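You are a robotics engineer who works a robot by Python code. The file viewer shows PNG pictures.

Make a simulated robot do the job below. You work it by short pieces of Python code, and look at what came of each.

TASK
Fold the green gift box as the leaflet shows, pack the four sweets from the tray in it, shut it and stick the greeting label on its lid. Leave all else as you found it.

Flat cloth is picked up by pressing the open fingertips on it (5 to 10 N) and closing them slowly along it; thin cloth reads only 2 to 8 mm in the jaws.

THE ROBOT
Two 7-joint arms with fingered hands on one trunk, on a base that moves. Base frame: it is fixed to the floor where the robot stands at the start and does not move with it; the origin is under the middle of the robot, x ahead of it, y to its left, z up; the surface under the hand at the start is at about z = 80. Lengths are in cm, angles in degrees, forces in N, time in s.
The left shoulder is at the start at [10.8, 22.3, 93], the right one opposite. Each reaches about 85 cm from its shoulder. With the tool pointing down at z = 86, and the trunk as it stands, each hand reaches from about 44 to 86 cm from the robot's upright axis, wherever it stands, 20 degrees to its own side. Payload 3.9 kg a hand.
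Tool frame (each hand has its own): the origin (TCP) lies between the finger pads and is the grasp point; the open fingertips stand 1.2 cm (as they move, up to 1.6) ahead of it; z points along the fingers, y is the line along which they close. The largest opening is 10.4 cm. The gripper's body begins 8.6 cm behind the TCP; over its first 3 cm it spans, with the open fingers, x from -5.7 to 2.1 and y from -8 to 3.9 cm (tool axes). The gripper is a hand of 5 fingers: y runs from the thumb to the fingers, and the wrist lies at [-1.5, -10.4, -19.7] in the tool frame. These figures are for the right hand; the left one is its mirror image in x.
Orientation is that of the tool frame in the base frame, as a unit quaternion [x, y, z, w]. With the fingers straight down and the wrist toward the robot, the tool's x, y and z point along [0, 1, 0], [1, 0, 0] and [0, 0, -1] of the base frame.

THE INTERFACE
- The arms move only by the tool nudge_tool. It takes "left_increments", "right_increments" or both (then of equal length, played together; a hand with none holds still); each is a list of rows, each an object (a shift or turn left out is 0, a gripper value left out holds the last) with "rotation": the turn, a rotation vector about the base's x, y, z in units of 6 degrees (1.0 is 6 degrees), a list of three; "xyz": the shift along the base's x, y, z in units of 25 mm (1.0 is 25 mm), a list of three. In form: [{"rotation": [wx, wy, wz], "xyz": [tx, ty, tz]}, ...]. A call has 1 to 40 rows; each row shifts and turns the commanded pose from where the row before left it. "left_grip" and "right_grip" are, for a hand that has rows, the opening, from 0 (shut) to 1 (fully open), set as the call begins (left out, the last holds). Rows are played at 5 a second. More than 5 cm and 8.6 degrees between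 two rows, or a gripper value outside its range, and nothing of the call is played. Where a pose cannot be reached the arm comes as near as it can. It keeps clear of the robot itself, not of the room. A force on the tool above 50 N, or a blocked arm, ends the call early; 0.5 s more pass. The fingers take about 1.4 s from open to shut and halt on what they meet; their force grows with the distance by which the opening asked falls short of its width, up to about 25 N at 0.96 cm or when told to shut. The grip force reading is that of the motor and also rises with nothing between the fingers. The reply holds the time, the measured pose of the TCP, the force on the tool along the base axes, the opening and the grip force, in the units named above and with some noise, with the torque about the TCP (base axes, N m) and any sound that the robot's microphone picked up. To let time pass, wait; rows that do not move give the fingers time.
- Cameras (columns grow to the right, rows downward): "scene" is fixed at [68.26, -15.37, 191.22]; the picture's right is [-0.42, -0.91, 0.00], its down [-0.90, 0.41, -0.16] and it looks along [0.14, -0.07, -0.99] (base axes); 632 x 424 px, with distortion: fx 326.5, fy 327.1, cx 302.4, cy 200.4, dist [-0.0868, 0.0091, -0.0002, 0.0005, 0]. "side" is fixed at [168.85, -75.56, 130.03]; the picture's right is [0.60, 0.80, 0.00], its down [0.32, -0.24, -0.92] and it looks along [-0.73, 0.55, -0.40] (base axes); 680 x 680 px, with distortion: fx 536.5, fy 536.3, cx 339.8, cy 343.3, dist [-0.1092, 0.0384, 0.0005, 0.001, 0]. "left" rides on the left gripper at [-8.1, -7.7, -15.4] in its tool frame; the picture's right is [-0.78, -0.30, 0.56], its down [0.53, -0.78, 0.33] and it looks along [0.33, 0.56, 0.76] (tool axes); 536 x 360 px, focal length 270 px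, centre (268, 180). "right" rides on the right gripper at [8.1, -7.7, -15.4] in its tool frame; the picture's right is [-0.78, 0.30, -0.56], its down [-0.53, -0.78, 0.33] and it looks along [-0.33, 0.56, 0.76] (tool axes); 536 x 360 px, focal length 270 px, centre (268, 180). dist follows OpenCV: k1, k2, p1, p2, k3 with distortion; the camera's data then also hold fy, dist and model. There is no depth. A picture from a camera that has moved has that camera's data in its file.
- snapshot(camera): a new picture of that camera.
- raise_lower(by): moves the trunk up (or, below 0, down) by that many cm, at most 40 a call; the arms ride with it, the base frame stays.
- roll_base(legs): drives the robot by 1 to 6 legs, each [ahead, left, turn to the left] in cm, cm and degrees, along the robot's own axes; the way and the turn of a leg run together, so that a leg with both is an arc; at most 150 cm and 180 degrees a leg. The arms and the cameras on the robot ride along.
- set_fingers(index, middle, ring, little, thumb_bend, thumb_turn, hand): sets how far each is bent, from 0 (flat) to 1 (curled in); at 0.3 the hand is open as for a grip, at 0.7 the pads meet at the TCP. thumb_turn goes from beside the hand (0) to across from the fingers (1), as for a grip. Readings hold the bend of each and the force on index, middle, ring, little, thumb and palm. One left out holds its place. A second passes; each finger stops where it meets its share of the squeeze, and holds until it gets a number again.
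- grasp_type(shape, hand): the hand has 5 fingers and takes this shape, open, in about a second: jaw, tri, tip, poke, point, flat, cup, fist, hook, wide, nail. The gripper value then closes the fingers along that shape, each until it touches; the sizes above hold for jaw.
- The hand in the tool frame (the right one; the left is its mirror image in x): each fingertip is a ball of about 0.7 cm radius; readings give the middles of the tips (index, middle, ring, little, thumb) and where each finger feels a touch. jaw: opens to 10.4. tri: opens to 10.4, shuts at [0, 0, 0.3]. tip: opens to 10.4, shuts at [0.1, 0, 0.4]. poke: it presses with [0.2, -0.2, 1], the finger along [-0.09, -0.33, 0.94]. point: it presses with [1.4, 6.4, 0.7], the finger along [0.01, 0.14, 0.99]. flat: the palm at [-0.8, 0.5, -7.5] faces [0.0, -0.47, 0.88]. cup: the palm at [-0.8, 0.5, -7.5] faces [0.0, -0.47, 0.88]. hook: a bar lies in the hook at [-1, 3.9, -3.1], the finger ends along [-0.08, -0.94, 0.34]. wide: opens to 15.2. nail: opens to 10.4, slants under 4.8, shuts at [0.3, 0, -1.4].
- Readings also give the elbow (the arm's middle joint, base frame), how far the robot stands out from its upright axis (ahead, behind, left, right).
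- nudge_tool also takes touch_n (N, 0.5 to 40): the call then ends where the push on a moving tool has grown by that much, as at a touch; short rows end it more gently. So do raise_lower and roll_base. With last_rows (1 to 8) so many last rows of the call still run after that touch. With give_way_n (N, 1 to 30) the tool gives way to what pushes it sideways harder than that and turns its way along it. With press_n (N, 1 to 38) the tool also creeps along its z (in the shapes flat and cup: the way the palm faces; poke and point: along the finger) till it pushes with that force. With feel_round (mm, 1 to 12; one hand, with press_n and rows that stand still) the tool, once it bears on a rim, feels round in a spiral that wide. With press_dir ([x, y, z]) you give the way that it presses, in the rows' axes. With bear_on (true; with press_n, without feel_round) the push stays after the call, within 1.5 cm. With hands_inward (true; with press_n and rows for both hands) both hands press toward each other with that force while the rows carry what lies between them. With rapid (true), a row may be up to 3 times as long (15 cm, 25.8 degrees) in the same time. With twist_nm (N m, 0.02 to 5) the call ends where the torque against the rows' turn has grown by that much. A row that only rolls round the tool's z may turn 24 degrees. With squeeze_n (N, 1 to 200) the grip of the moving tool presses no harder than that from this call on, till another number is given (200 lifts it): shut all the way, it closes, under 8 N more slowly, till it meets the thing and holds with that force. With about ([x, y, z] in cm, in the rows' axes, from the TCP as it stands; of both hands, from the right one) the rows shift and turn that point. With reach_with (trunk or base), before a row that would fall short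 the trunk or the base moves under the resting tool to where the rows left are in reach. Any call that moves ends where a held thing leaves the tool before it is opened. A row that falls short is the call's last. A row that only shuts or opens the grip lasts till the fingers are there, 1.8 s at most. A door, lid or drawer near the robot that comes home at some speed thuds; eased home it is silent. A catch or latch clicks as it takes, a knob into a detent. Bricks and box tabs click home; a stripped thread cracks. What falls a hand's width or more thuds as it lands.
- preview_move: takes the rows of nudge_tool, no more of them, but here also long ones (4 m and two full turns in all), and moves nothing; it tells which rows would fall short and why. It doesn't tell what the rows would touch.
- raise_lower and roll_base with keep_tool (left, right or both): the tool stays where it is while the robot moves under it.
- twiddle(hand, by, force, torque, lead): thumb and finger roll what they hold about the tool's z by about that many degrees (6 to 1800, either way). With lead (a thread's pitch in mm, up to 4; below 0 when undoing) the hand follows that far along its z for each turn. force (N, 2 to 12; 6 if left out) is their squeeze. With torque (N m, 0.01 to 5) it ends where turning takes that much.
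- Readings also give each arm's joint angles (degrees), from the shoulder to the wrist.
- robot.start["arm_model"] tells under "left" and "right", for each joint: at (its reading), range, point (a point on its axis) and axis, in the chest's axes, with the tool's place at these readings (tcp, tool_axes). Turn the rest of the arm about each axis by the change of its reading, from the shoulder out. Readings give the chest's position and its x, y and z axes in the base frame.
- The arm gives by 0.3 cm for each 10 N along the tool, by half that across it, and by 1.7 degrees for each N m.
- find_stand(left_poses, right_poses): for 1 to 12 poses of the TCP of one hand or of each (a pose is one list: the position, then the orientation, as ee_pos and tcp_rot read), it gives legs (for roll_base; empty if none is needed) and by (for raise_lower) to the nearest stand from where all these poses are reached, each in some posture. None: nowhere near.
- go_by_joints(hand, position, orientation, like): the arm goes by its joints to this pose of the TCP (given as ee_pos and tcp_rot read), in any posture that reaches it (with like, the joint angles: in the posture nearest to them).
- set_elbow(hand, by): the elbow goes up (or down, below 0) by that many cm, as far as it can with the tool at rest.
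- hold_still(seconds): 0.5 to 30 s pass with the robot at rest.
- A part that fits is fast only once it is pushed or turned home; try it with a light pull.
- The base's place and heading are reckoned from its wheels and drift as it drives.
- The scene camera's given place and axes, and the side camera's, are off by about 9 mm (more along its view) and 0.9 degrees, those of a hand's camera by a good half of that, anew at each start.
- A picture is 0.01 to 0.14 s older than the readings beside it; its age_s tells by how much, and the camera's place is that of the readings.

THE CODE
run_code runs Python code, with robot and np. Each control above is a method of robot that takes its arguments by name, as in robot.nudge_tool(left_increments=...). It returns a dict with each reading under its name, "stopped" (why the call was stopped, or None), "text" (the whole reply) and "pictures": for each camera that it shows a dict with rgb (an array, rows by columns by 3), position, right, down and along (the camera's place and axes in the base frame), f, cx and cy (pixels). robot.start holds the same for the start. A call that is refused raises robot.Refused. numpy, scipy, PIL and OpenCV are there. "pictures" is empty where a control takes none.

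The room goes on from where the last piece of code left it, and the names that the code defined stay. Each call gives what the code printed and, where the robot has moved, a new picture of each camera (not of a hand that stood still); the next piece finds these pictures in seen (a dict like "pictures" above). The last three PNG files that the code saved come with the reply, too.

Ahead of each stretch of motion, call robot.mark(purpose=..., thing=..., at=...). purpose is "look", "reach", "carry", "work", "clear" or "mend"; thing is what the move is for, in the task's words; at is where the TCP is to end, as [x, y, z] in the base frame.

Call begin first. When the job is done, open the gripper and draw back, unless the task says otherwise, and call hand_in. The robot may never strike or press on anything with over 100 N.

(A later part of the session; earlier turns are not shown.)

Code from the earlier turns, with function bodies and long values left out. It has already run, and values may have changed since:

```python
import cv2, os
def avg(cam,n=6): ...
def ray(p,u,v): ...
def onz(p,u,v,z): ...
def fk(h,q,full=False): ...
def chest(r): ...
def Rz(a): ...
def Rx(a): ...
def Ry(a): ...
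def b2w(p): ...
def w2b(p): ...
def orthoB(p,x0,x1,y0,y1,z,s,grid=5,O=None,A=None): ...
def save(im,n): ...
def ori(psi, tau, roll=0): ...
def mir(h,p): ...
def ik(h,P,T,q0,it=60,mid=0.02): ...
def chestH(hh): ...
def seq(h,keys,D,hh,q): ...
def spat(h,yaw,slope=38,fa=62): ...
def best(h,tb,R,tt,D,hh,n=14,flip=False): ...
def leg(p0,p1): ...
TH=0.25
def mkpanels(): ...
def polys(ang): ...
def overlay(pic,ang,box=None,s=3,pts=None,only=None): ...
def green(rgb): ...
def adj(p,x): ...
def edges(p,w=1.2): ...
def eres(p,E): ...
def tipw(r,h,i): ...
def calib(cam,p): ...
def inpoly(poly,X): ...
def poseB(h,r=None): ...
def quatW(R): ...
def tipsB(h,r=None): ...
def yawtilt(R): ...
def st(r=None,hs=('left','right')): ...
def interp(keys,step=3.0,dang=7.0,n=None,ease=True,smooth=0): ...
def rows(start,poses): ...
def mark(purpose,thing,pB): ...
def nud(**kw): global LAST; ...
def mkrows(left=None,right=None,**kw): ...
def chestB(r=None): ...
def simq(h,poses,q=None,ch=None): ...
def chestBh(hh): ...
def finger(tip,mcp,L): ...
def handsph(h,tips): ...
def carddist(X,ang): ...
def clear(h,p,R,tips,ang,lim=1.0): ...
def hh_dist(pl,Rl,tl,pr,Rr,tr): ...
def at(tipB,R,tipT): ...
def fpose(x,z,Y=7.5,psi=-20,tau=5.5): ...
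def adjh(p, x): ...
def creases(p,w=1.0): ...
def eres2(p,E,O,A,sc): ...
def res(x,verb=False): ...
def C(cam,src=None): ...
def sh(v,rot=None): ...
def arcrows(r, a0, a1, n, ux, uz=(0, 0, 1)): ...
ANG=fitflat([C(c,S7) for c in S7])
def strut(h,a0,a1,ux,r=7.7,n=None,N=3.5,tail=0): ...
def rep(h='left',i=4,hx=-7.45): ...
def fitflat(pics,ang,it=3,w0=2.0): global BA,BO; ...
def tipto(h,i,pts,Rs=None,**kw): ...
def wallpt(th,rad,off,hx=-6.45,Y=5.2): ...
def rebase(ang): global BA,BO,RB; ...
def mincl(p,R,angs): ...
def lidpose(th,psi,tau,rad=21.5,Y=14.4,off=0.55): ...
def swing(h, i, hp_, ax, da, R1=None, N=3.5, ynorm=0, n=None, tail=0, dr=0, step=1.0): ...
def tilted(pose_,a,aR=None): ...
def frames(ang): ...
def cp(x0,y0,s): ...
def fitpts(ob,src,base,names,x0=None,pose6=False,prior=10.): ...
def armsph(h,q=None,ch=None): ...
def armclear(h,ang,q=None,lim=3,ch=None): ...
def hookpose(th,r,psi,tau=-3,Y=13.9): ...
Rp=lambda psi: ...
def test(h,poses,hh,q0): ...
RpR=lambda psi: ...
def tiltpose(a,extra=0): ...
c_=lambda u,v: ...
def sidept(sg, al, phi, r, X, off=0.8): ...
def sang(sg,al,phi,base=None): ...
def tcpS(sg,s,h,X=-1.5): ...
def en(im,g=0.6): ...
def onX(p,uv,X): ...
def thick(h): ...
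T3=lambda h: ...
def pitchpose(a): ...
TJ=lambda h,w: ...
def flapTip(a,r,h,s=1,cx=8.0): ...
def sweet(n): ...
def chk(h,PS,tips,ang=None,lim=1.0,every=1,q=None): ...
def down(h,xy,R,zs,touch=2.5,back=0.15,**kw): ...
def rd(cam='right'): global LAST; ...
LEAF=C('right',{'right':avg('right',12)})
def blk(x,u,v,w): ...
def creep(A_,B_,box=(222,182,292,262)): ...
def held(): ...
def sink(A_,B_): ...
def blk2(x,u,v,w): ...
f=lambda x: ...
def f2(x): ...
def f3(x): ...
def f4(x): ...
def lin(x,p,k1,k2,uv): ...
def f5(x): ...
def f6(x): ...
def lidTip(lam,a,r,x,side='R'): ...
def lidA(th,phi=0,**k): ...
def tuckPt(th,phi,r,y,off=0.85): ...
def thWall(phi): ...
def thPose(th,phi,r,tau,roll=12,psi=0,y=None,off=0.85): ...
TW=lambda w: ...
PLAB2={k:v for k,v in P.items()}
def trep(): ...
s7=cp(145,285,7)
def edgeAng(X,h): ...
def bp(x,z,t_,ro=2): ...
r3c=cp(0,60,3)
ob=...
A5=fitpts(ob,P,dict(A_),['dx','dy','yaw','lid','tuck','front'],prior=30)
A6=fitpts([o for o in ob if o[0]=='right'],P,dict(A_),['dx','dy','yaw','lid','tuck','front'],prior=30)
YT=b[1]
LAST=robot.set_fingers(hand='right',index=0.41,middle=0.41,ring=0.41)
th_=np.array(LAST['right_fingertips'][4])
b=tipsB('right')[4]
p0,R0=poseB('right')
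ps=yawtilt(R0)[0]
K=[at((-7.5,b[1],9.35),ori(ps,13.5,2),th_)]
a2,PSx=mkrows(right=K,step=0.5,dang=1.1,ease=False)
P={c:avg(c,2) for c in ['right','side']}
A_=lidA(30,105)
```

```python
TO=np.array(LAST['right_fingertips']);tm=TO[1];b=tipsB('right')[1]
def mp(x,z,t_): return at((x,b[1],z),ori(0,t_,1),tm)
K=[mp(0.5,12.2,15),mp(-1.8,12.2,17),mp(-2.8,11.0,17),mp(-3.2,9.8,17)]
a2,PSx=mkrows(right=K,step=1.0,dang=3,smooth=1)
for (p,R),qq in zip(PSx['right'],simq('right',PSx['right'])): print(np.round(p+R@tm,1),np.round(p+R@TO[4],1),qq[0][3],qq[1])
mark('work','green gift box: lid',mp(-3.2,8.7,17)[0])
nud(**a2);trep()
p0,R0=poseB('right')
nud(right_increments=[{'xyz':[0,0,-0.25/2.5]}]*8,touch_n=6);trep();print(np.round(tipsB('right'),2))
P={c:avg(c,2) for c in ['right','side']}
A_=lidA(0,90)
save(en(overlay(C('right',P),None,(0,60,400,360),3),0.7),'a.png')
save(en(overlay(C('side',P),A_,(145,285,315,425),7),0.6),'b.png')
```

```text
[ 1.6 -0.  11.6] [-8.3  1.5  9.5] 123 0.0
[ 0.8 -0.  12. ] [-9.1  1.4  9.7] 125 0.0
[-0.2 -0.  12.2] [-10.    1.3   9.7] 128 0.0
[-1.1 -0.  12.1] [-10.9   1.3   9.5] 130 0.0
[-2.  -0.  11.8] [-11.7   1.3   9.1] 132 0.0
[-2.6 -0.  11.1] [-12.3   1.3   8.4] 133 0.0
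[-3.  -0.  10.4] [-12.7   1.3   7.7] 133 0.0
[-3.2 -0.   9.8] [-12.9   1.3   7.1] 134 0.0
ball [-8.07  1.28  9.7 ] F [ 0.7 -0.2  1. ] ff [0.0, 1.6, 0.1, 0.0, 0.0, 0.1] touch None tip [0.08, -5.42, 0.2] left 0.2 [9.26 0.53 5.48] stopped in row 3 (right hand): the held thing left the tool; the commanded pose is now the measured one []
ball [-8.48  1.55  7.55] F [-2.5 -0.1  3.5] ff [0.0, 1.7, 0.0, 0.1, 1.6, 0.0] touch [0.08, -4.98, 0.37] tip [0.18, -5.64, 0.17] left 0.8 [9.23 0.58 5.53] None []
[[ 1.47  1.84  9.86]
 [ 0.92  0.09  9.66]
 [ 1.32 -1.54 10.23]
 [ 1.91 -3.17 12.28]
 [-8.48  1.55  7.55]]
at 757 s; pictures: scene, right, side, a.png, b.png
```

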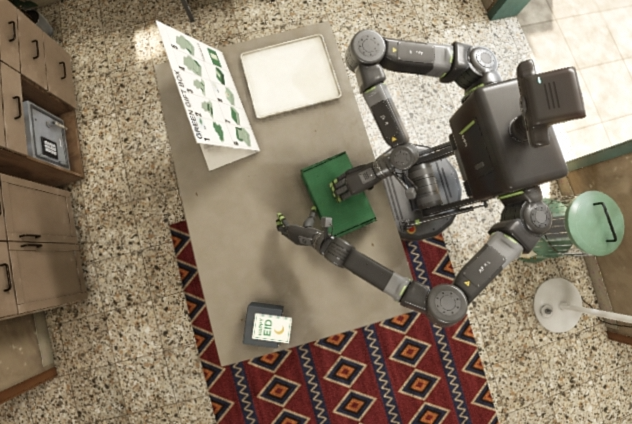

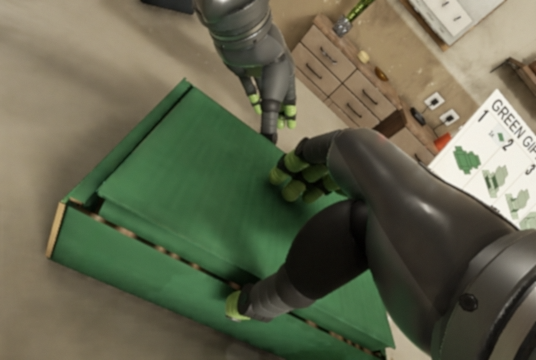

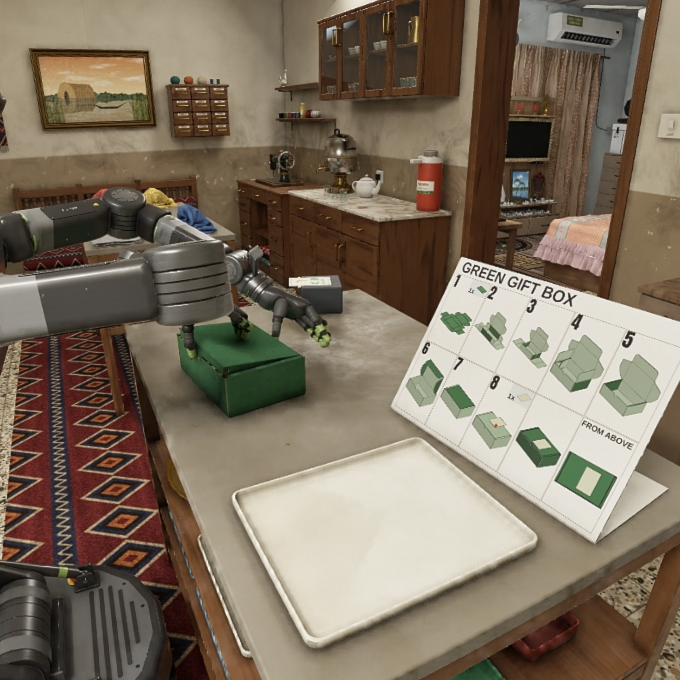

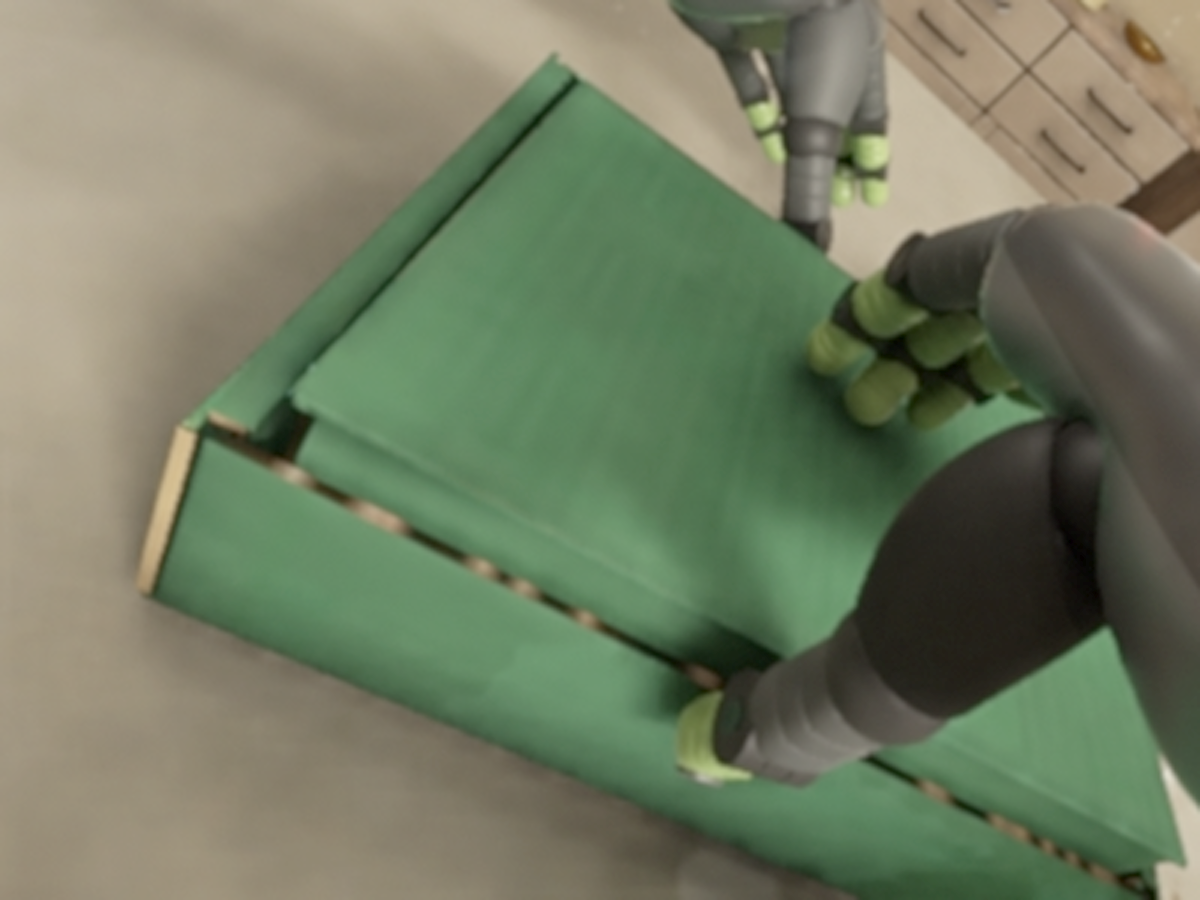

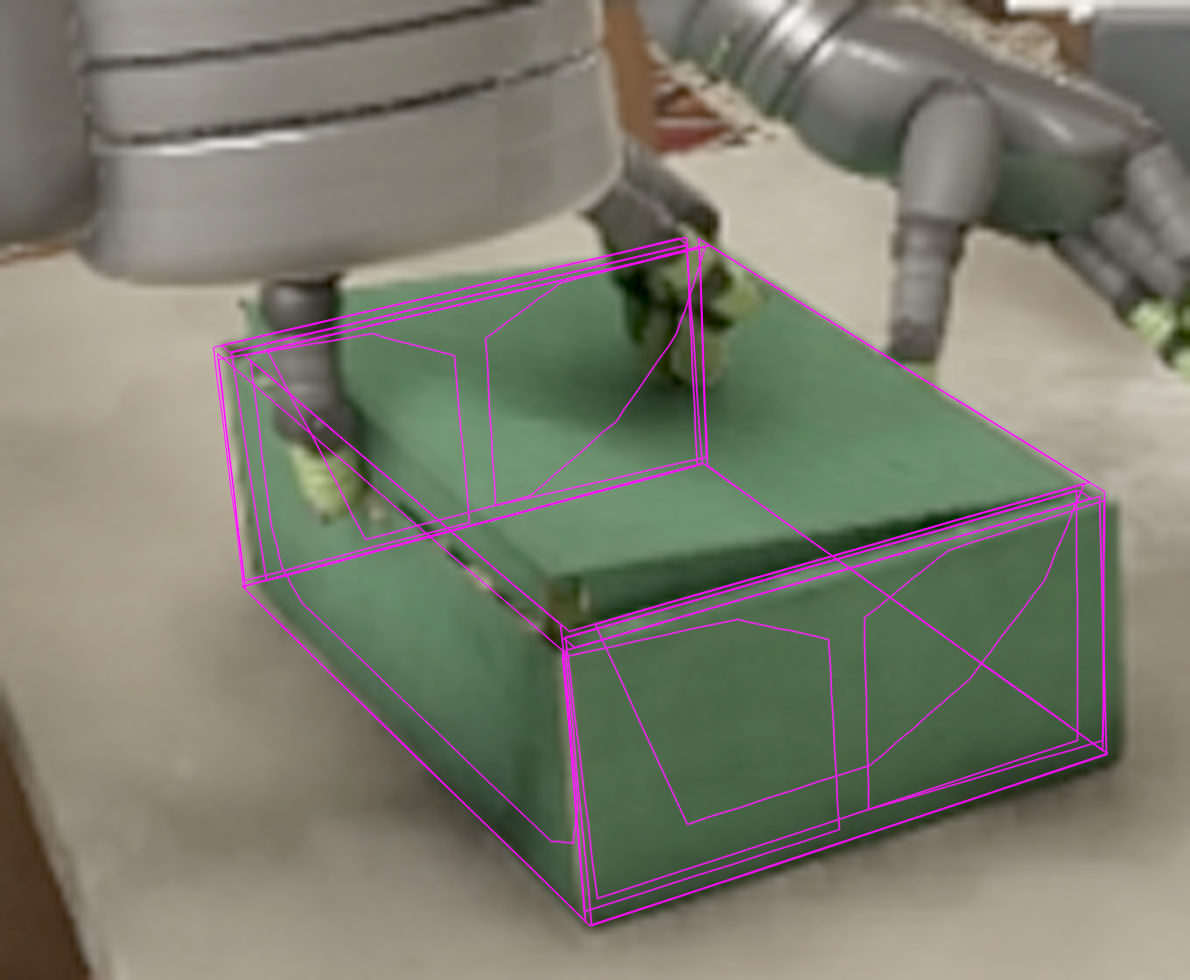

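```python
tm=np.array([-1.1,5.85,0.4]);b=tipsB('right')[1]
K=[mp(0.0,10.3,15),mp(-2.2,10.1,17),mp(-2.6,9.6,17)]
a2,PSx=mkrows(right=K,step=1.2,dang=3,smooth=1)
print(simq('right',PSx['right'])[-1])
mark('work','green gift box: lid',mp(-2.6,8.6,17)[0])
nud(**a2,right_grip=1.0);trep()
if LAST['stopped'] is None:
    nud(right_increments=[{'xyz':[0,0,-0.25/2.5]}]*8,touch_n=6);trep();print(np.round(tipsB('right'),2))
P={c:avg(c,2) for c in ['right','side']}
save(en(overlay(C('right',P),None,(0,60,400,360),3),0.7),'a.png')
save(en(overlay(C('side',P),None,(145,285,315,425),7),0.6),'b.png')
```

```text
([100, 20, -101, 134, 32, -95, 106], 0.0, 0)
ball [-13.91   1.34   6.34] F [ 0.4 -0.1  1.4] ff [0.3, 0.9, 0.0, 0.1, 0.0, 0.0] touch None tip [0.01, -6.0, 0.25] left 0.0 [9.24 0.6  5.54] None []
ball [-13.9    1.19   5.06] F [-0.   0.3  2. ] ff [0.1, 2.1, 0.0, 0.1, 0.0, 0.0] touch None tip [0.01, -6.0, 0.25] left 0.6 [9.23 0.59 5.52] stopped in row 8 (right hand): the force on the tool changed by as much as was asked; the commanded pose now lies on the row's line, as far along as the tool got []
[[ -2.53   1.86   8.62]
 [ -2.61   0.09   8.56]
 [ -2.59  -1.74   8.96]
 [ -3.45  -3.2   10.65]
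 [-13.9    1.19   5.06]]
at 761 s; pictures: scene, right, side, a.png, b.png
```

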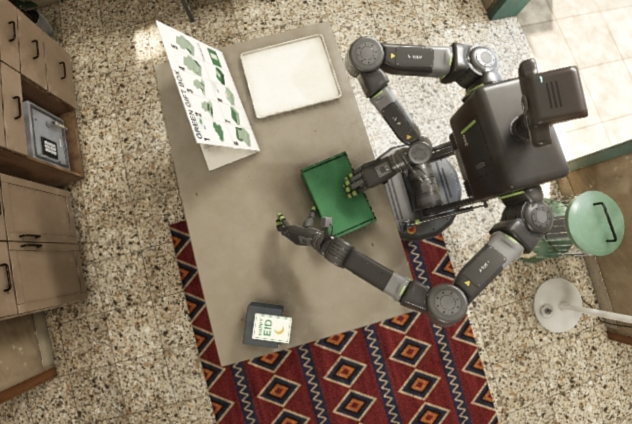

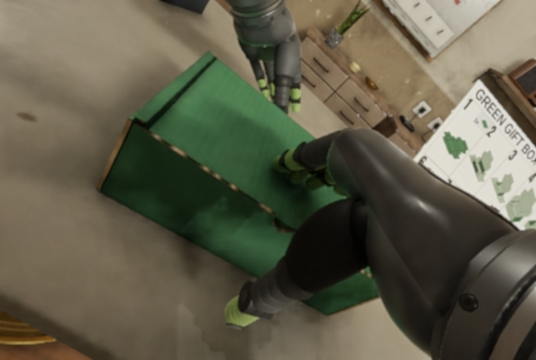

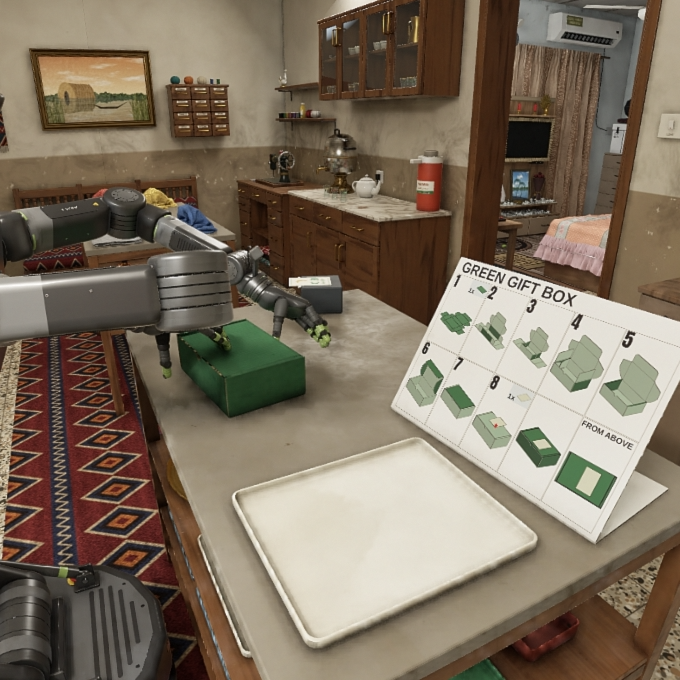

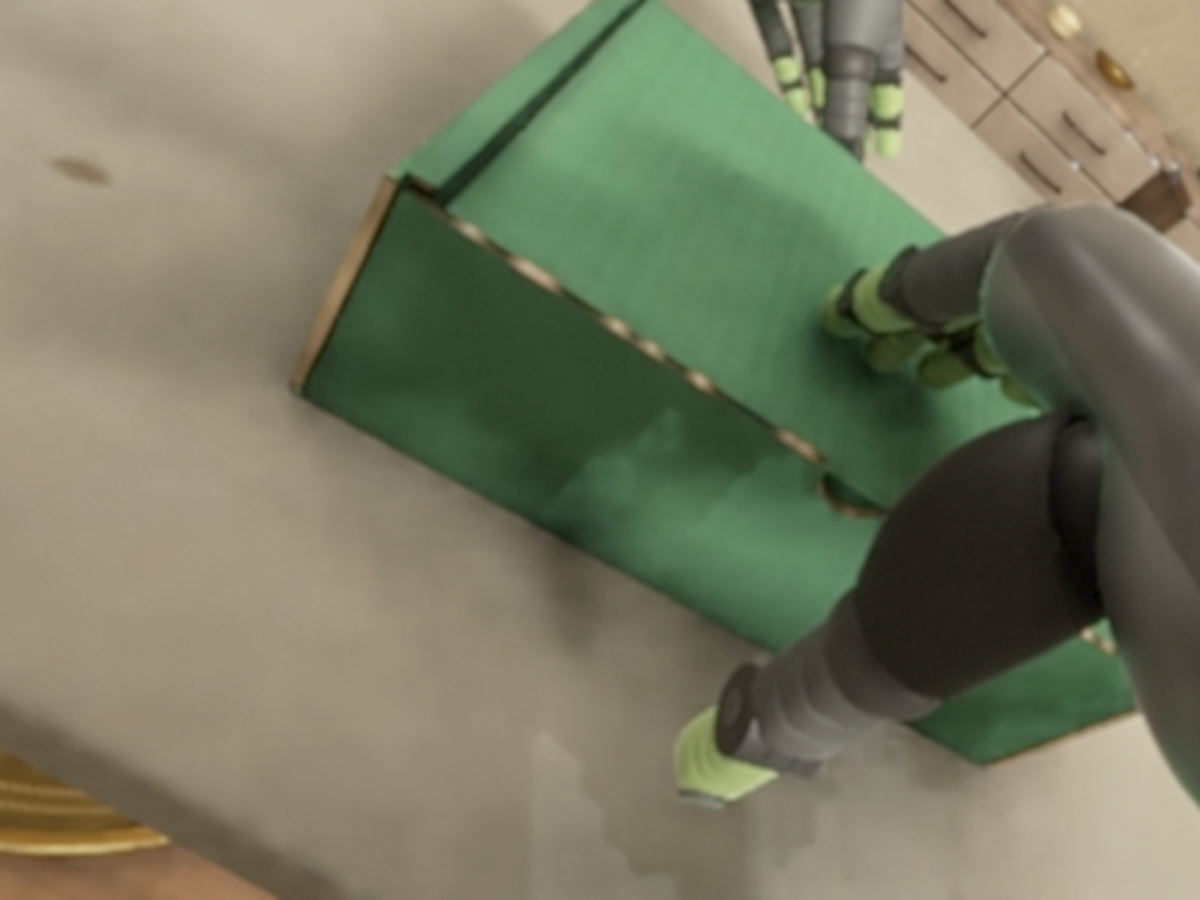

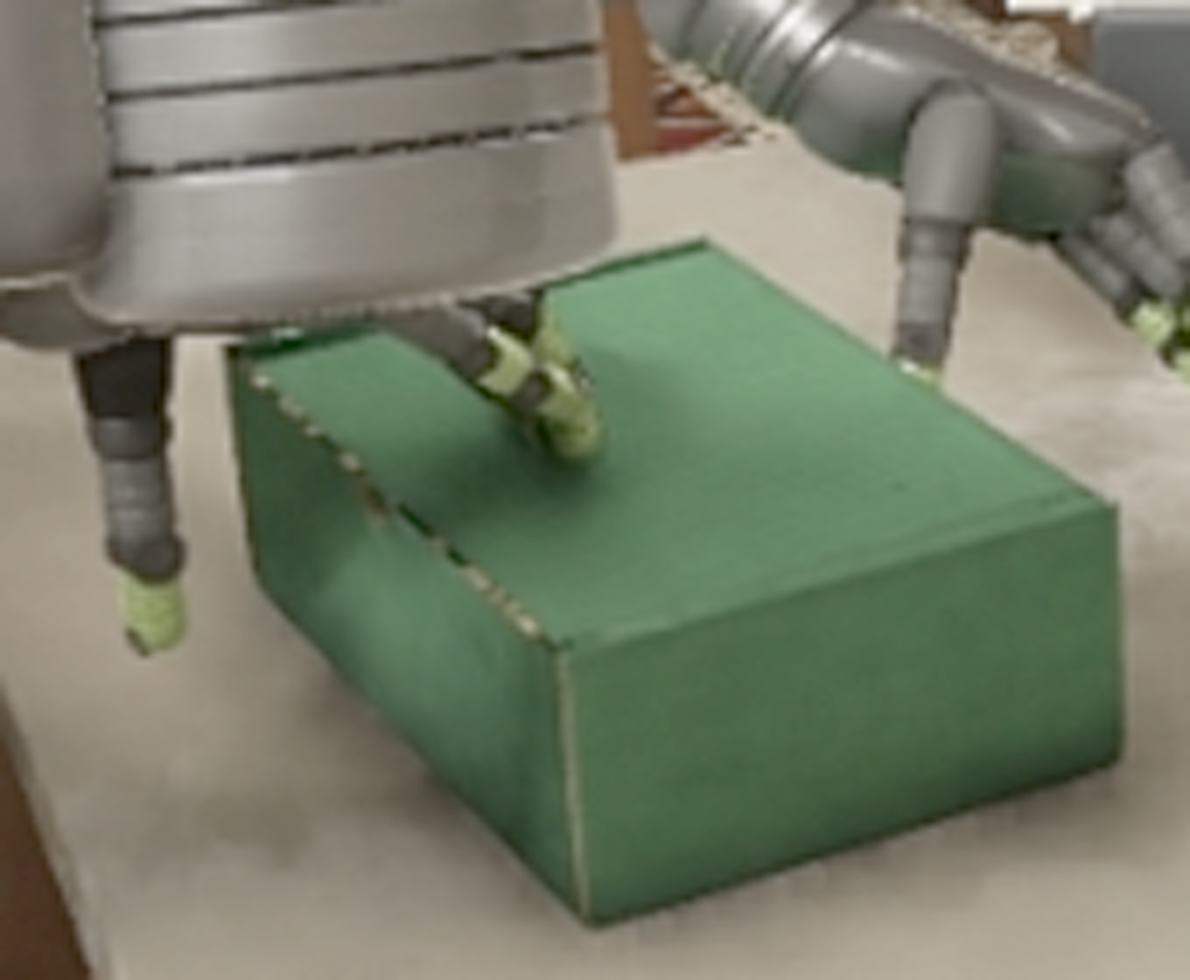

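```python
PS_={'scene':avg('scene',6),'side':avg('side',6)}
save(overlay(C('scene',PS_),None,(232,290,304,356),12),'a.png')
save(np.vstack([overlay(C('side',PS_),None,(280,265,355,320),12)[:,:900],overlay(C('right',PLAB2),None,(60,15,190,110),7)[:,:900]]),'b.png')
print(type(LEAF), LEAF.keys() if isinstance(LEAF,dict) else LEAF.shape)
save(np.hstack([overlay(C('side',PS_),None,(465,370,640,530),5),overlay(C('left',PLAB2),None,(20,80,130,180),8)]),'c.png')
```

```text
<class 'dict'> dict_keys(['position', 'right', 'down', 'along', 'f', 'cx', 'cy', 'age_s', 'rgb'])
at 761 s; pictures: a.png, b.png, c.png
```

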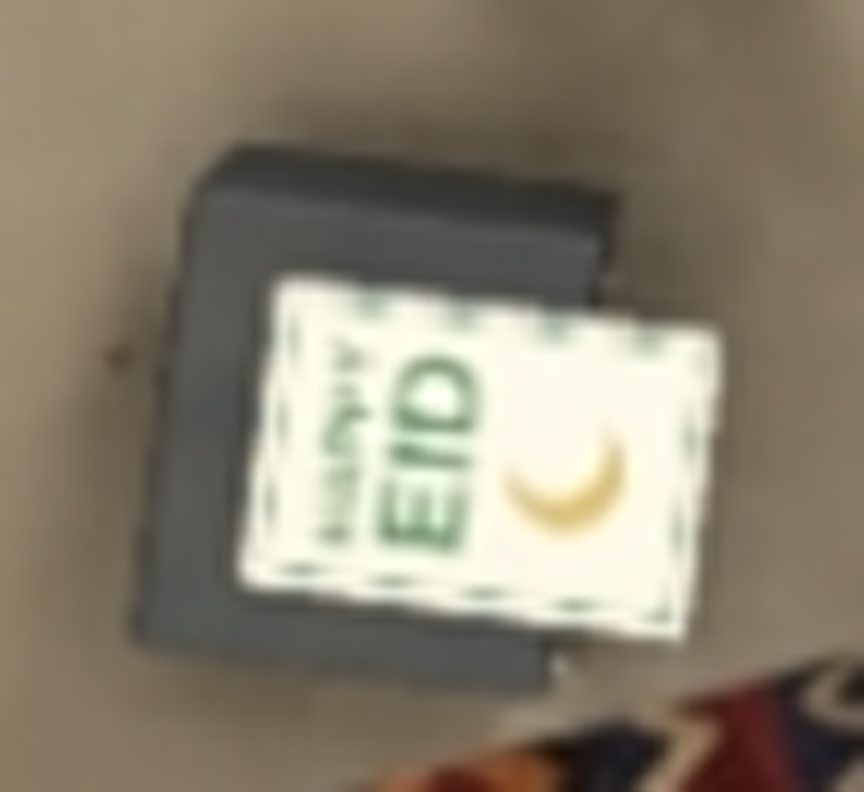

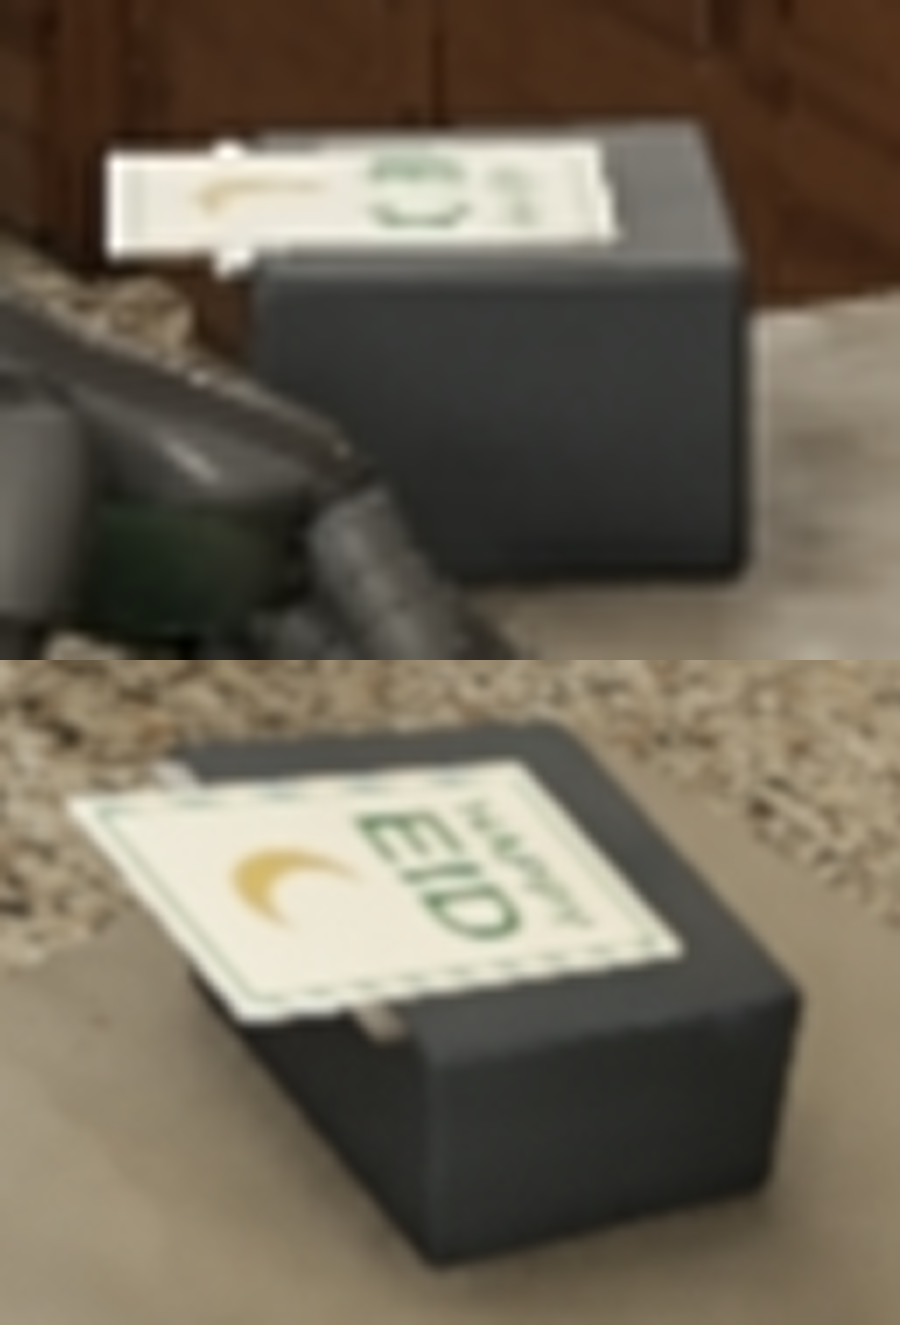

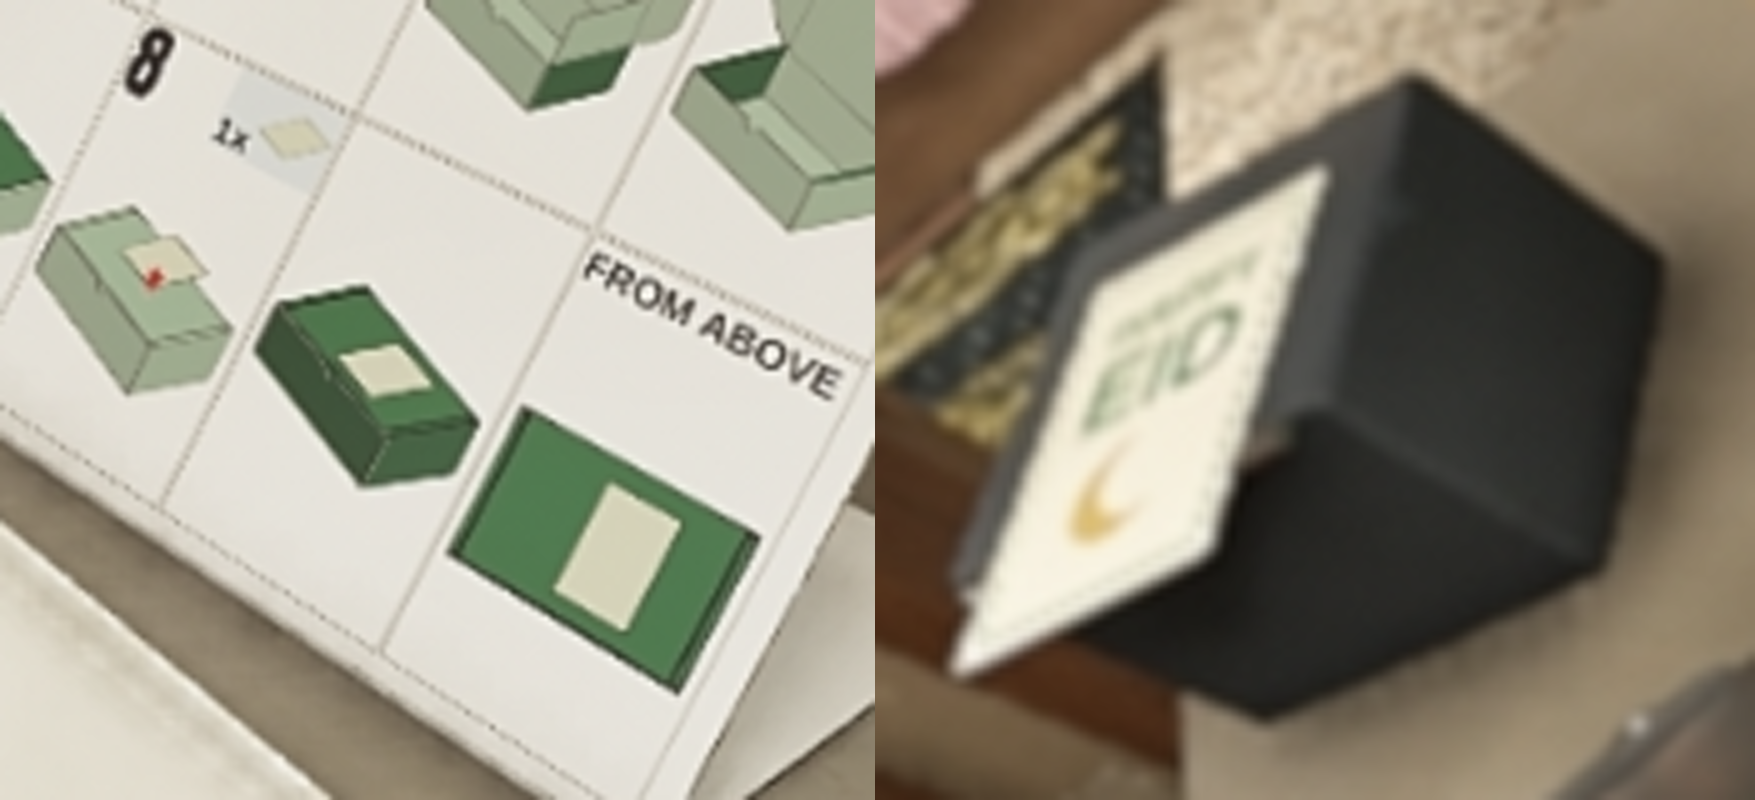

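```python
a12=cp(232,290,12);s12=cp(280,265,12);r7=cp(60,15,7);l8=cp(20,80,8)
Cs,Cd,Cr,Cl=C('scene',PS_),C('side',PS_),C('right',PLAB2),C('left',PLAB2)
LB={'NL':[(686,642),(105,152),(66,140),(75,680)],'NR':[(724,326),(108,257),(243,365),(343,550)],'FR':[(277,277),(617,240),(685,293),(455,165)],'FL':[(240,584),(600,143),(522,102),(220,285)]}
def tri2(obs):
    A=np.zeros((3,3));b=np.zeros(3)
    for p,uv in obs:
        d=ray(p,*uv);d=d/np.linalg.norm(d);M=np.eye(3)-np.outer(d,d);A+=M;b+=M@p['position']
    X=np.linalg.solve(A,b);return X,[np.round(np.linalg.norm(np.cross(X-p['position'],ray(p,*uv)/np.linalg.norm(ray(p,*uv)))),2) for p,uv in obs]
LC={}
for n,v in LB.items():
    o=[(Cs,a12(*v[0])),(Cd,s12(*v[1])),(Cr,r7(*v[2])),(Cl,l8(*v[3]))]
    X,e=tri2(o);LC[n]=w2b(X);print(n,np.round(LC[n],2),e,np.round(w2b(tri2(o[:2])[0]),2),np.round(w2b(tri2(o[2:]+o[:1])[0]),2))
print('len',np.linalg.norm(LC['NL']-LC['FL']),np.linalg.norm(LC['NR']-LC['FR']),'wid',np.linalg.norm(LC['NL']-LC['NR']),np.linalg.norm(LC['FL']-LC['FR']))
d=(LC['FL']+LC['FR']-LC['NL']-LC['NR'])/2;print('dir',np.degrees(np.arctan2(d[1],d[0])))
for n,v in {'NR':[(603,238),(428,400)],'FR':[(200,188),(800,332)],'FL':[(133,640),(552,62)],'NL':[(548,692),(172,90)]}.items():
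    X,e=tri2([(Cs,a12(*v[0])),(Cr,r7(*v[1]))]);print('disp',n,np.round(w2b(X),2),e)
Hm=cv2.getPerspectiveTransform(np.float32([(523,407),(760,537),(679,693),(448,551)]),np.float32([(7.95,12.2),(7.95,-12.2),(-7.95,-12.2),(-7.95,12.2)]))
print(cv2.perspectiveTransform(np.float32([[(611,482),(682,522),(627,632),(554,592)]]),Hm))
save(cv2.resize(LEAF['rgb'],None,fx=2.5,fy=2.5,interpolation=cv2.INTER_CUBIC),'a.png')
```

```text
NL [33.36 34.96  7.44] [np.float64(0.05), np.float64(0.07), np.float64(0.1), np.float64(0.08)] [33.36 34.9   7.48] [33.33 34.96  7.44]
NR [29.27 28.22  7.36] [np.float64(0.08), np.float64(0.13), np.float64(0.33), np.float64(0.2)] [29.27 28.11  7.39] [29.19 28.21  7.4 ]
FR [39.12 22.39  7.42] [np.float64(0.08), np.float64(0.06), np.float64(0.22), np.float64(0.2)] [39.11 22.37  7.44] [39.17 22.39  7.39]
FL [43.17 28.94  7.49] [np.float64(0.06), np.float64(0.09), np.float64(0.18), np.float64(0.16)] [43.18 28.96  7.41] [43.1  28.93  7.57]
len 11.503455518294327 11.44271531958686 wid 7.893741461753388 7.704924886470891
dir -31.070815707219488
disp NR [31.07 25.03  7.36] [np.float64(0.19), np.float64(0.19)]
disp FR [40.06 19.61  7.41] [np.float64(0.14), np.float64(0.14)]
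disp FL [46.17 29.46  7.17] [np.float64(0.27), np.float64(0.27)]
disp NL [37.02 34.72  7.34] [np.float64(0.08), np.float64(0.08)]
[[[ 5.729319   1.5531524]
  [ 5.695885  -5.7110815]
  [-5.660324  -5.878214 ]
  [-5.9979515  1.5354886]]]
at 761 s; pictures: a.png
```

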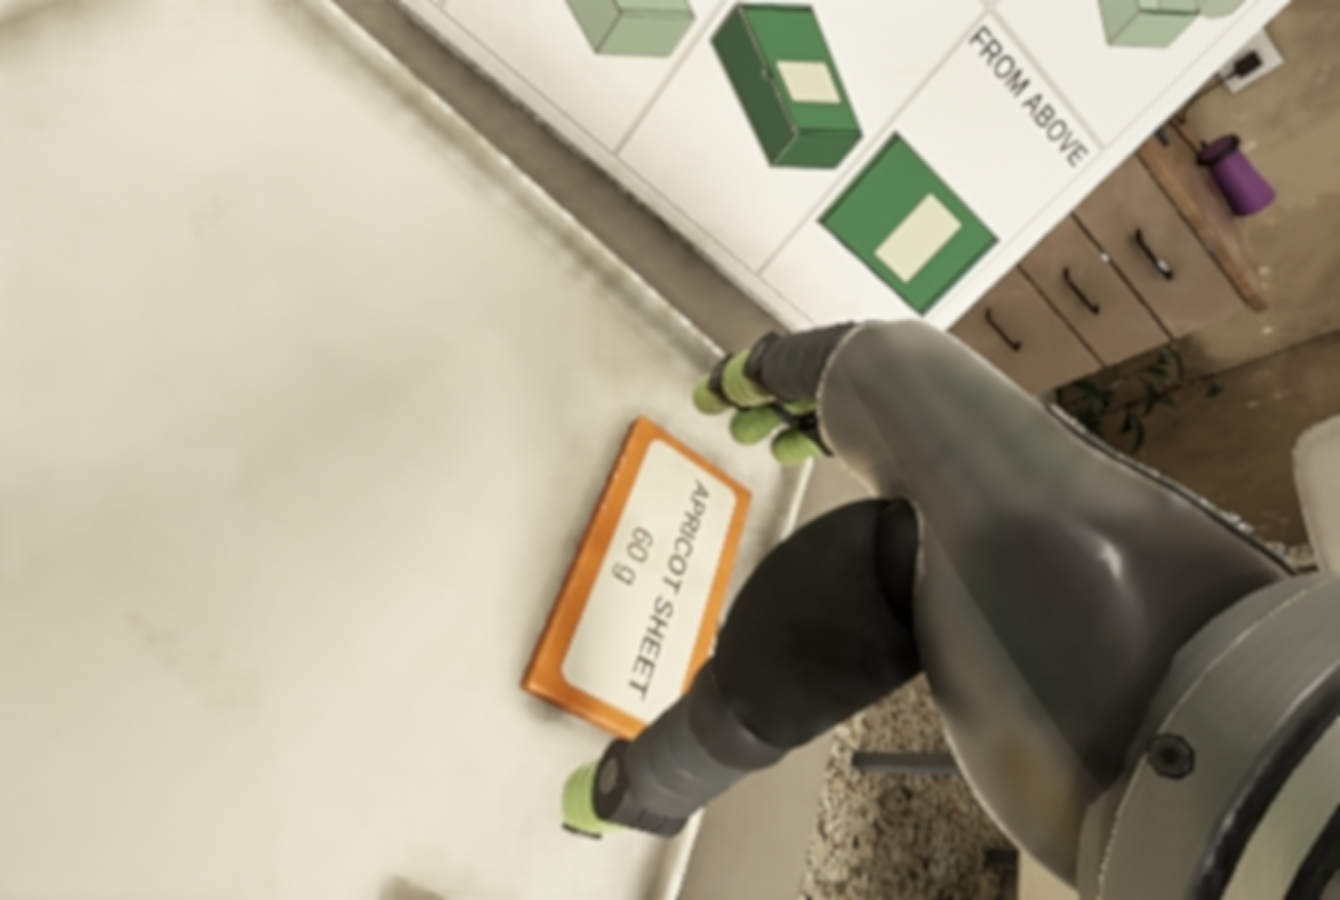

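```python
Hm=cv2.getPerspectiveTransform(np.float32([(897,131),(999,240),(921,316),(817,220)]),np.float32([(7.95,12.2),(7.95,-12.2),(-7.95,-12.2),(-7.95,12.2)]))
q_=cv2.perspectiveTransform(np.float32([[(931,193),(962,226),(907,284),(874,254)]]),Hm)[0];print(np.round(q_,2),q_.mean(0))
print('table left edge',[np.round(w2b(onz(Cs,u,v,80)),1) for u,v in [(221,367),(421,310)]])
ANG.update(lid=92,tuck=90)
LU=Rz(-31)@np.array([1.,0,0]);LN=(LC['NL']+LC['NR'])/2;LN[2]=7.4
PG=LN+1.45*LU
ql=LAST['left_joint angles'];print(np.round(ql))
for dpsi in (0,-15,-30):
  for tau in (55,62):
    Rk=ori(-31+dpsi,tau,0);Rq=ori(dpsi,tau-3,0)
    keys=[poseB('left'),(np.array([17,10,9.]),ori(-12,5,-35)),(np.array([21,26,11.]),ori(-25+dpsi/2,35,-15)),(PG-6*LU,Rk),(PG,Rk),(PG-6*LU+[0,0,7],Rk),(np.array([10,18,19.]),ori(-15+dpsi,tau,0)),(np.array([-3,0,16.]),Rq),(np.array([-4.3,-2.1,10.2]),Rq)]
    out=[];q=ql;mx=0
    for a_,b_ in zip(keys,keys[1:]):
        o=simq('left',interp([a_,b_],step=3,dang=7),q);q=o[-1][0];out.append(q);mx=max(mx,max(x[1] for x in o))
    print(dpsi,tau,'err',mx,'pick',out[3],armclear('left',ANG,out[3],6),'place',out[-1],armclear('left',ANG,out[-1],6), np.round(armsph('left',out[-1])[2][3],0))
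```

```text
[[ 5.62  1.74]
 [ 5.56 -5.86]
 [-5.86 -6.19]
 [-5.96  1.59]] [-0.15852237 -2.178955  ]
table left edge [array([57.8, 34.8,  0. ]), array([-10. ,  45.6,   0. ])]
[ 101.   31. -115.   79.  102.  -16.   59.]
0 55 err 0 pick [69, 47, -71, 50, 25, 25, 51] ['fore/table 5.5'] place [20, -4, -59, 119, -69, -80, 50] [] [-32.  23.  -3.]
0 62 err 0 pick [61, 43, -56, 46, 17, 31, 48] ['elbow/table 5.1', 'fore/table 2.5'] place [17, -3, -59, 117, -78, -74, 56] [] [-34.  24.  -4.]
-15 55 err 0.2 pick [75, 27, 3, 7, 106, -64, -105] ['fore/table 6.0'] place [15, 2, -52, 128, -54, -64, 42] [] [-34.  27.  -4.]
-15 62 err 1.2 pick [75, 27, 12, 2, 107, -68, -113] ['fore/table 3.5'] place [7, 0, -48, 126, -64, -50, 47] [] [-39.  27.  -5.]
-30 55 err 19.1 pick [70, 29, -8, 18, 114, -74, -97] [] place [45, -21, 73, 2, 91, -101, -172] ['elbow/table -3.9', 'fore/table -22.8', 'fore0/table -8.0', 'upper/table -1.2'] [-22.  16.   4.]
-30 62 err 5.9 pick [77, 28, -4, 2, 116, -80, -108] ['fore/table 5.5'] place [1, -1, -34, 130, -28, -31, 18] [] [-42.  28.  -5.]
at 761 s; pictures: none, as the robot has not moved
```

```python
c,Rc=chestB();fw=Rc[:,0].copy();fw[2]=0;fw/=np.linalg.norm(fw);print(np.round(c,1),np.round(fw,2))
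print('table front edge',[np.round(w2b(onz(Cs,u,v,80)),1) for u,v in [(421,310),(375,150),(330,24)]])
qp=[69,47,-71,50,25,25,51]
for dpsi in (0,-8):
 for back in (0,10,16):
  for tau in (45,55):
    Rk=ori(-31+dpsi,55,0);Rq=ori(dpsi,tau,0);ch=(c-back*fw,Rc)
    keys=[(PG,Rk),(PG-6*LU+[0,0,9],Rk),(np.array([16,20,20.]),ori(-18+dpsi,tau,0))]
    o=simq('left',interp(keys,step=3,dang=7),qp);q=o[-1][0];mx=max(x[1] for x in o)
    keys=[(keys[-1][0]-back*fw,keys[-1][1]),(np.array([-3,0,18.]),Rq),(np.array([-4.3,-2.1,10.2]),Rq)]
    o=simq('left',interp(keys,step=3,dang=7),q,ch);q=o[-1][0];mx=max(mx,max(x[1] for x in o))
    print(dpsi,back,tau,'err',mx,'place',q,np.round(armsph('left',q,ch)[2][3],0),armclear('left',ANG,q,5,ch))
```

```text
[-47.6   7.6  29.2] [ 0.98 -0.18  0.  ]
table front edge [array([-10. ,  45.6,   0. ]), array([-20. , -10.2,  -0. ]), array([-27. , -62.4,   0. ])]
0 0 45 err 0.0 place [26, -4, -60, 121, -60, -90, 47] [-29.  23.  -2.] []
0 0 55 err 0.0 place [21, -2, -61, 118, -72, -80, 53] [-32.  24.  -3.] []
0 10 45 err 0.0 place [45, 2, -59, 106, -42, -90, 59] [-29.  26.   3.] []
0 10 55 err 0.0 place [35, -1, -55, 104, -59, -77, 60] [-34.  26.  -0.] []
0 16 45 err 0.0 place [54, 3, -61, 95, -34, -85, 66] [-31.  27.   6.] []
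0 16 55 err 0.0 place [43, -1, -54, 93, -54, -73, 66] [-36.  26.   2.] []
-8 0 45 err 0.0 place [39, 7, -69, 126, -45, -97, 56] [-22.  28.   1.] ['elbow/table -6.6', 'fore/table 0.6', 'fore0/table -4.1', 'upper/table -4.3']
-8 0 55 err 0.0 place [22, 4, -61, 123, -63, -75, 53] [-31.  28.  -3.] []
-8 10 45 err 0.0 place [58, 13, -72, 111, -27, -91, 71] [-24.  32.   8.] ['elbow/table 1.8', 'fore0/table 3.3', 'upper/table 3.1']
-8 10 55 err 0.0 place [36, 5, -56, 109, -52, -71, 60] [-33.  29.  -0.] []
-8 16 45 err 0.0 place [63, 12, -72, 100, -22, -83, 75] [-28.  32.  10.] []
-8 16 55 err 0.0 place [43, 5, -54, 98, -47, -66, 65] [-35.  29.   2.] []
at 761 s; pictures: none, as the robot has not moved
```

```python
LV=Rz(90)@LU
def dispdist(X):
    c_=np.array([38.55,27.2,0]);d=X-c_;u=np.abs(d@LU)-5.4;v=np.abs(d@LV)-5.8;w=X[:,2]-7.4
    q=np.stack([u,v,w],1);d1=np.linalg.norm(np.maximum(q,0),axis=1)+np.minimum(q.max(1),0)
    d=X-(LN+5.7*LU);q=np.stack([np.abs(d@LU)-5.7,np.abs(d@LV)-3.8,np.abs(d[:,2])],1);return d1,np.linalg.norm(np.maximum(q,0),axis=1)
def dclear(p,R,T_,lim=1.5):
    S,N=handsph('left',T_);X=p+S[:,:3]@R.T;out=[]
    for nm,d in zip(('disp','label'),dispdist(X)):
        d=d-S[:,3]
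        for part in sorted(set(N[d<lim])): out.append('%s/%s %.1f'%(part,nm,d[N==part].min()))
    return out
RK=ori(-31,57,0)
KL=[(np.array([17.5,7,8.5]),ori(-8,-4,-42)),(np.array([19.5,18,11]),ori(-16,14,-30)),(np.array([21.5,29,10.5]),ori(-25,38,-13)),(np.array([24.5,34.3,8.6]),ori(-30,53,-3)),(PG-5.0*LU+[0,0,0.1],RK)]
TO=np.array(LAST['right_fingertips']);p0,R0=poseB('right')
RW=ori(65,-10,-10)
KR=[(p0+[0.3,-0.5,3.2],ori(4,13,1)),at((0,-2.5,15),ori(28,2,-2),TO[0]),at((4.5,-7,14.5),RW,TO[0])]
a2,PSx=mkrows(left=KL,right=KR,step=2.8,dang=6.5,smooth=2)
ql=simq('left',PSx['left']);qr=simq('right',PSx['right'])
for i,((pl,Rl),(pr,Rr)) in enumerate(zip(PSx['left'],PSx['right'])):
    T1=TW(max(4,10-1.8*(i+1)))
    print(i,np.round(pl,1),ql[i],clear('left',pl,Rl,T1,ANG,1.5),dclear(pl,Rl,T1),armclear('left',ANG,ql[i][0],4),'| R',qr[i][0][3],qr[i][1],clear('right',pr,Rr,TO,ANG,1.0),hh_dist(pl,Rl,T1,pr,Rr,TO)[0])
print(qr[-1],simq('right',[at((4.9,-2.1,8.9),RW,TO[0])],qr[-1][0]),clear('right',*at((4.9,-2.1,8.9),RW,TO[0]),TO,ANG,1.5))
print(dclear(PG,RK,TW(4)),dclear(PG,RK,TW(0.1)))
print(robot.preview_move(**a2)['text'])
```

```text
0 [15.6  1.2  5.9] ([99, 34, -108, 79, 99, -21, 57], 0.0, 0) [] [] [] | R 135 0.0 ['mid3/lid 1.0'] 12.2
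1 [16.2  3.2  6.8] ([97, 37, -102, 80, 97, -25, 55], 0.0, 0) [] [] [] | R 134 0.0 [] 13.6
2 [17.   5.6  7.8] ([95, 40, -97, 80, 96, -29, 52], 0.0, 0) [] [] [] | R 133 0.0 [] 15.3
3 [17.6  8.1  8.6] ([94, 43, -94, 81, 94, -32, 50], 0.0, 0) [] [] [] | R 132 0.0 [] 16.9
4 [18.2 10.7  9.3] ([93, 47, -92, 84, 88, -32, 50], 0.0, 0) [] [] [] | R 130 0.0 [] 18.8
5 [18.6 13.3  9.9] ([92, 50, -90, 86, 84, -32, 50], 0.0, 0) [] [] [] | R 128 0.0 [] 20.8
6 [19.1 15.9 10.4] ([91, 53, -88, 88, 80, -32, 49], 0.0, 0) [] [] [] | R 125 0.0 [] 22.2
7 [19.6 18.5 10.8] ([90, 56, -86, 90, 75, -30, 48], 0.0, 0) [] [] [] | R 121 0.0 [] 23.7
8 [20.  21.  10.8] ([87, 60, -85, 91, 70, -26, 47], 0.0, 0) [] [] [] | R 119 0.0 [] 25.2
9 [20.5 23.5 10.7] ([84, 63, -83, 92, 64, -21, 46], 0.0, 0) [] [] [] | R 115 0.0 [] 27.0
10 [21.  26.  10.6] ([81, 66, -81, 93, 57, -16, 46], 0.0, 0) [] [] [] | R 112 0.0 [] 29.1
11 [21.6 28.3 10.3] ([75, 67, -76, 92, 49, -10, 48], 0.0, 0) [] [] [] | R 109 0.0 [] 31.3
12 [22.4 30.4  9.9] ([68, 68, -71, 89, 42, -3, 48], 0.0, 0) [] [] [] | R 105 0.0 [] 33.8
13 [23.5 32.2  9.3] ([61, 67, -65, 83, 38, 6, 46], 0.0, 0) [] [] [] | R 102 0.0 [] 36.4
14 [24.9 33.4  8.6] ([58, 63, -61, 77, 36, 14, 42], 0.0, 0) [] [] [] | R 98 0.0 [] 38.5
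15 [26.6 33.7  8. ] ([59, 60, -62, 70, 33, 20, 42], 0.0, 0) [] [] [] | R 95 0.0 [] 39.7
16 [28.3 33.4  7.5] ([61, 56, -64, 63, 31, 24, 42], 0.0, 0) [] [] [] | R 93 0.0 [] 40.2
([101, 37, -80, 93, 94, -74, -21], 0.0, 0) [([96, 31, -83, 94, 87, -68, -15], 0.0, 0)] ['mid3/back 1.3', 'ring3/back 1.2', 'idx3/lid 0.2', 'mid3/lid 0.5', 'ring3/lid 1.2']
['idx3/disp 1.2', 'mid3/disp 1.3', 'idx3/label 1.2', 'mid3/label 1.3'] ['idx3/disp 0.3', 'mid3/disp 0.2', 'ring3/disp 0.6', 'th3/disp 1.0', 'idx2/label 0.9', 'idx3/label -0.4', 'lit3/label 0.8', 'mid2/label 1.2', 'mid3/label -0.4', 'ring3/label -0.0', 'th2/label 1.1', 'th3/label 0.1']
every row is in reach
left fingertips at the last pose, as now bent (base frame): [[49.7, -3.1, 92.1], [48.4, -2.1, 92.2], [46.7, -1.4, 92.5], [44.6, -2.1, 93.3], [45.8, -8.2, 82.4]]
right fingertips at the last pose, as now bent (base frame): [[87.5, -30.1, 94.3], [88.4, -28.7, 94.6], [88.8, -27.1, 95.2], [89.3, -26.1, 97.4], [98.0, -35.2, 96.7]]
at 761 s; pictures: scene, side
```

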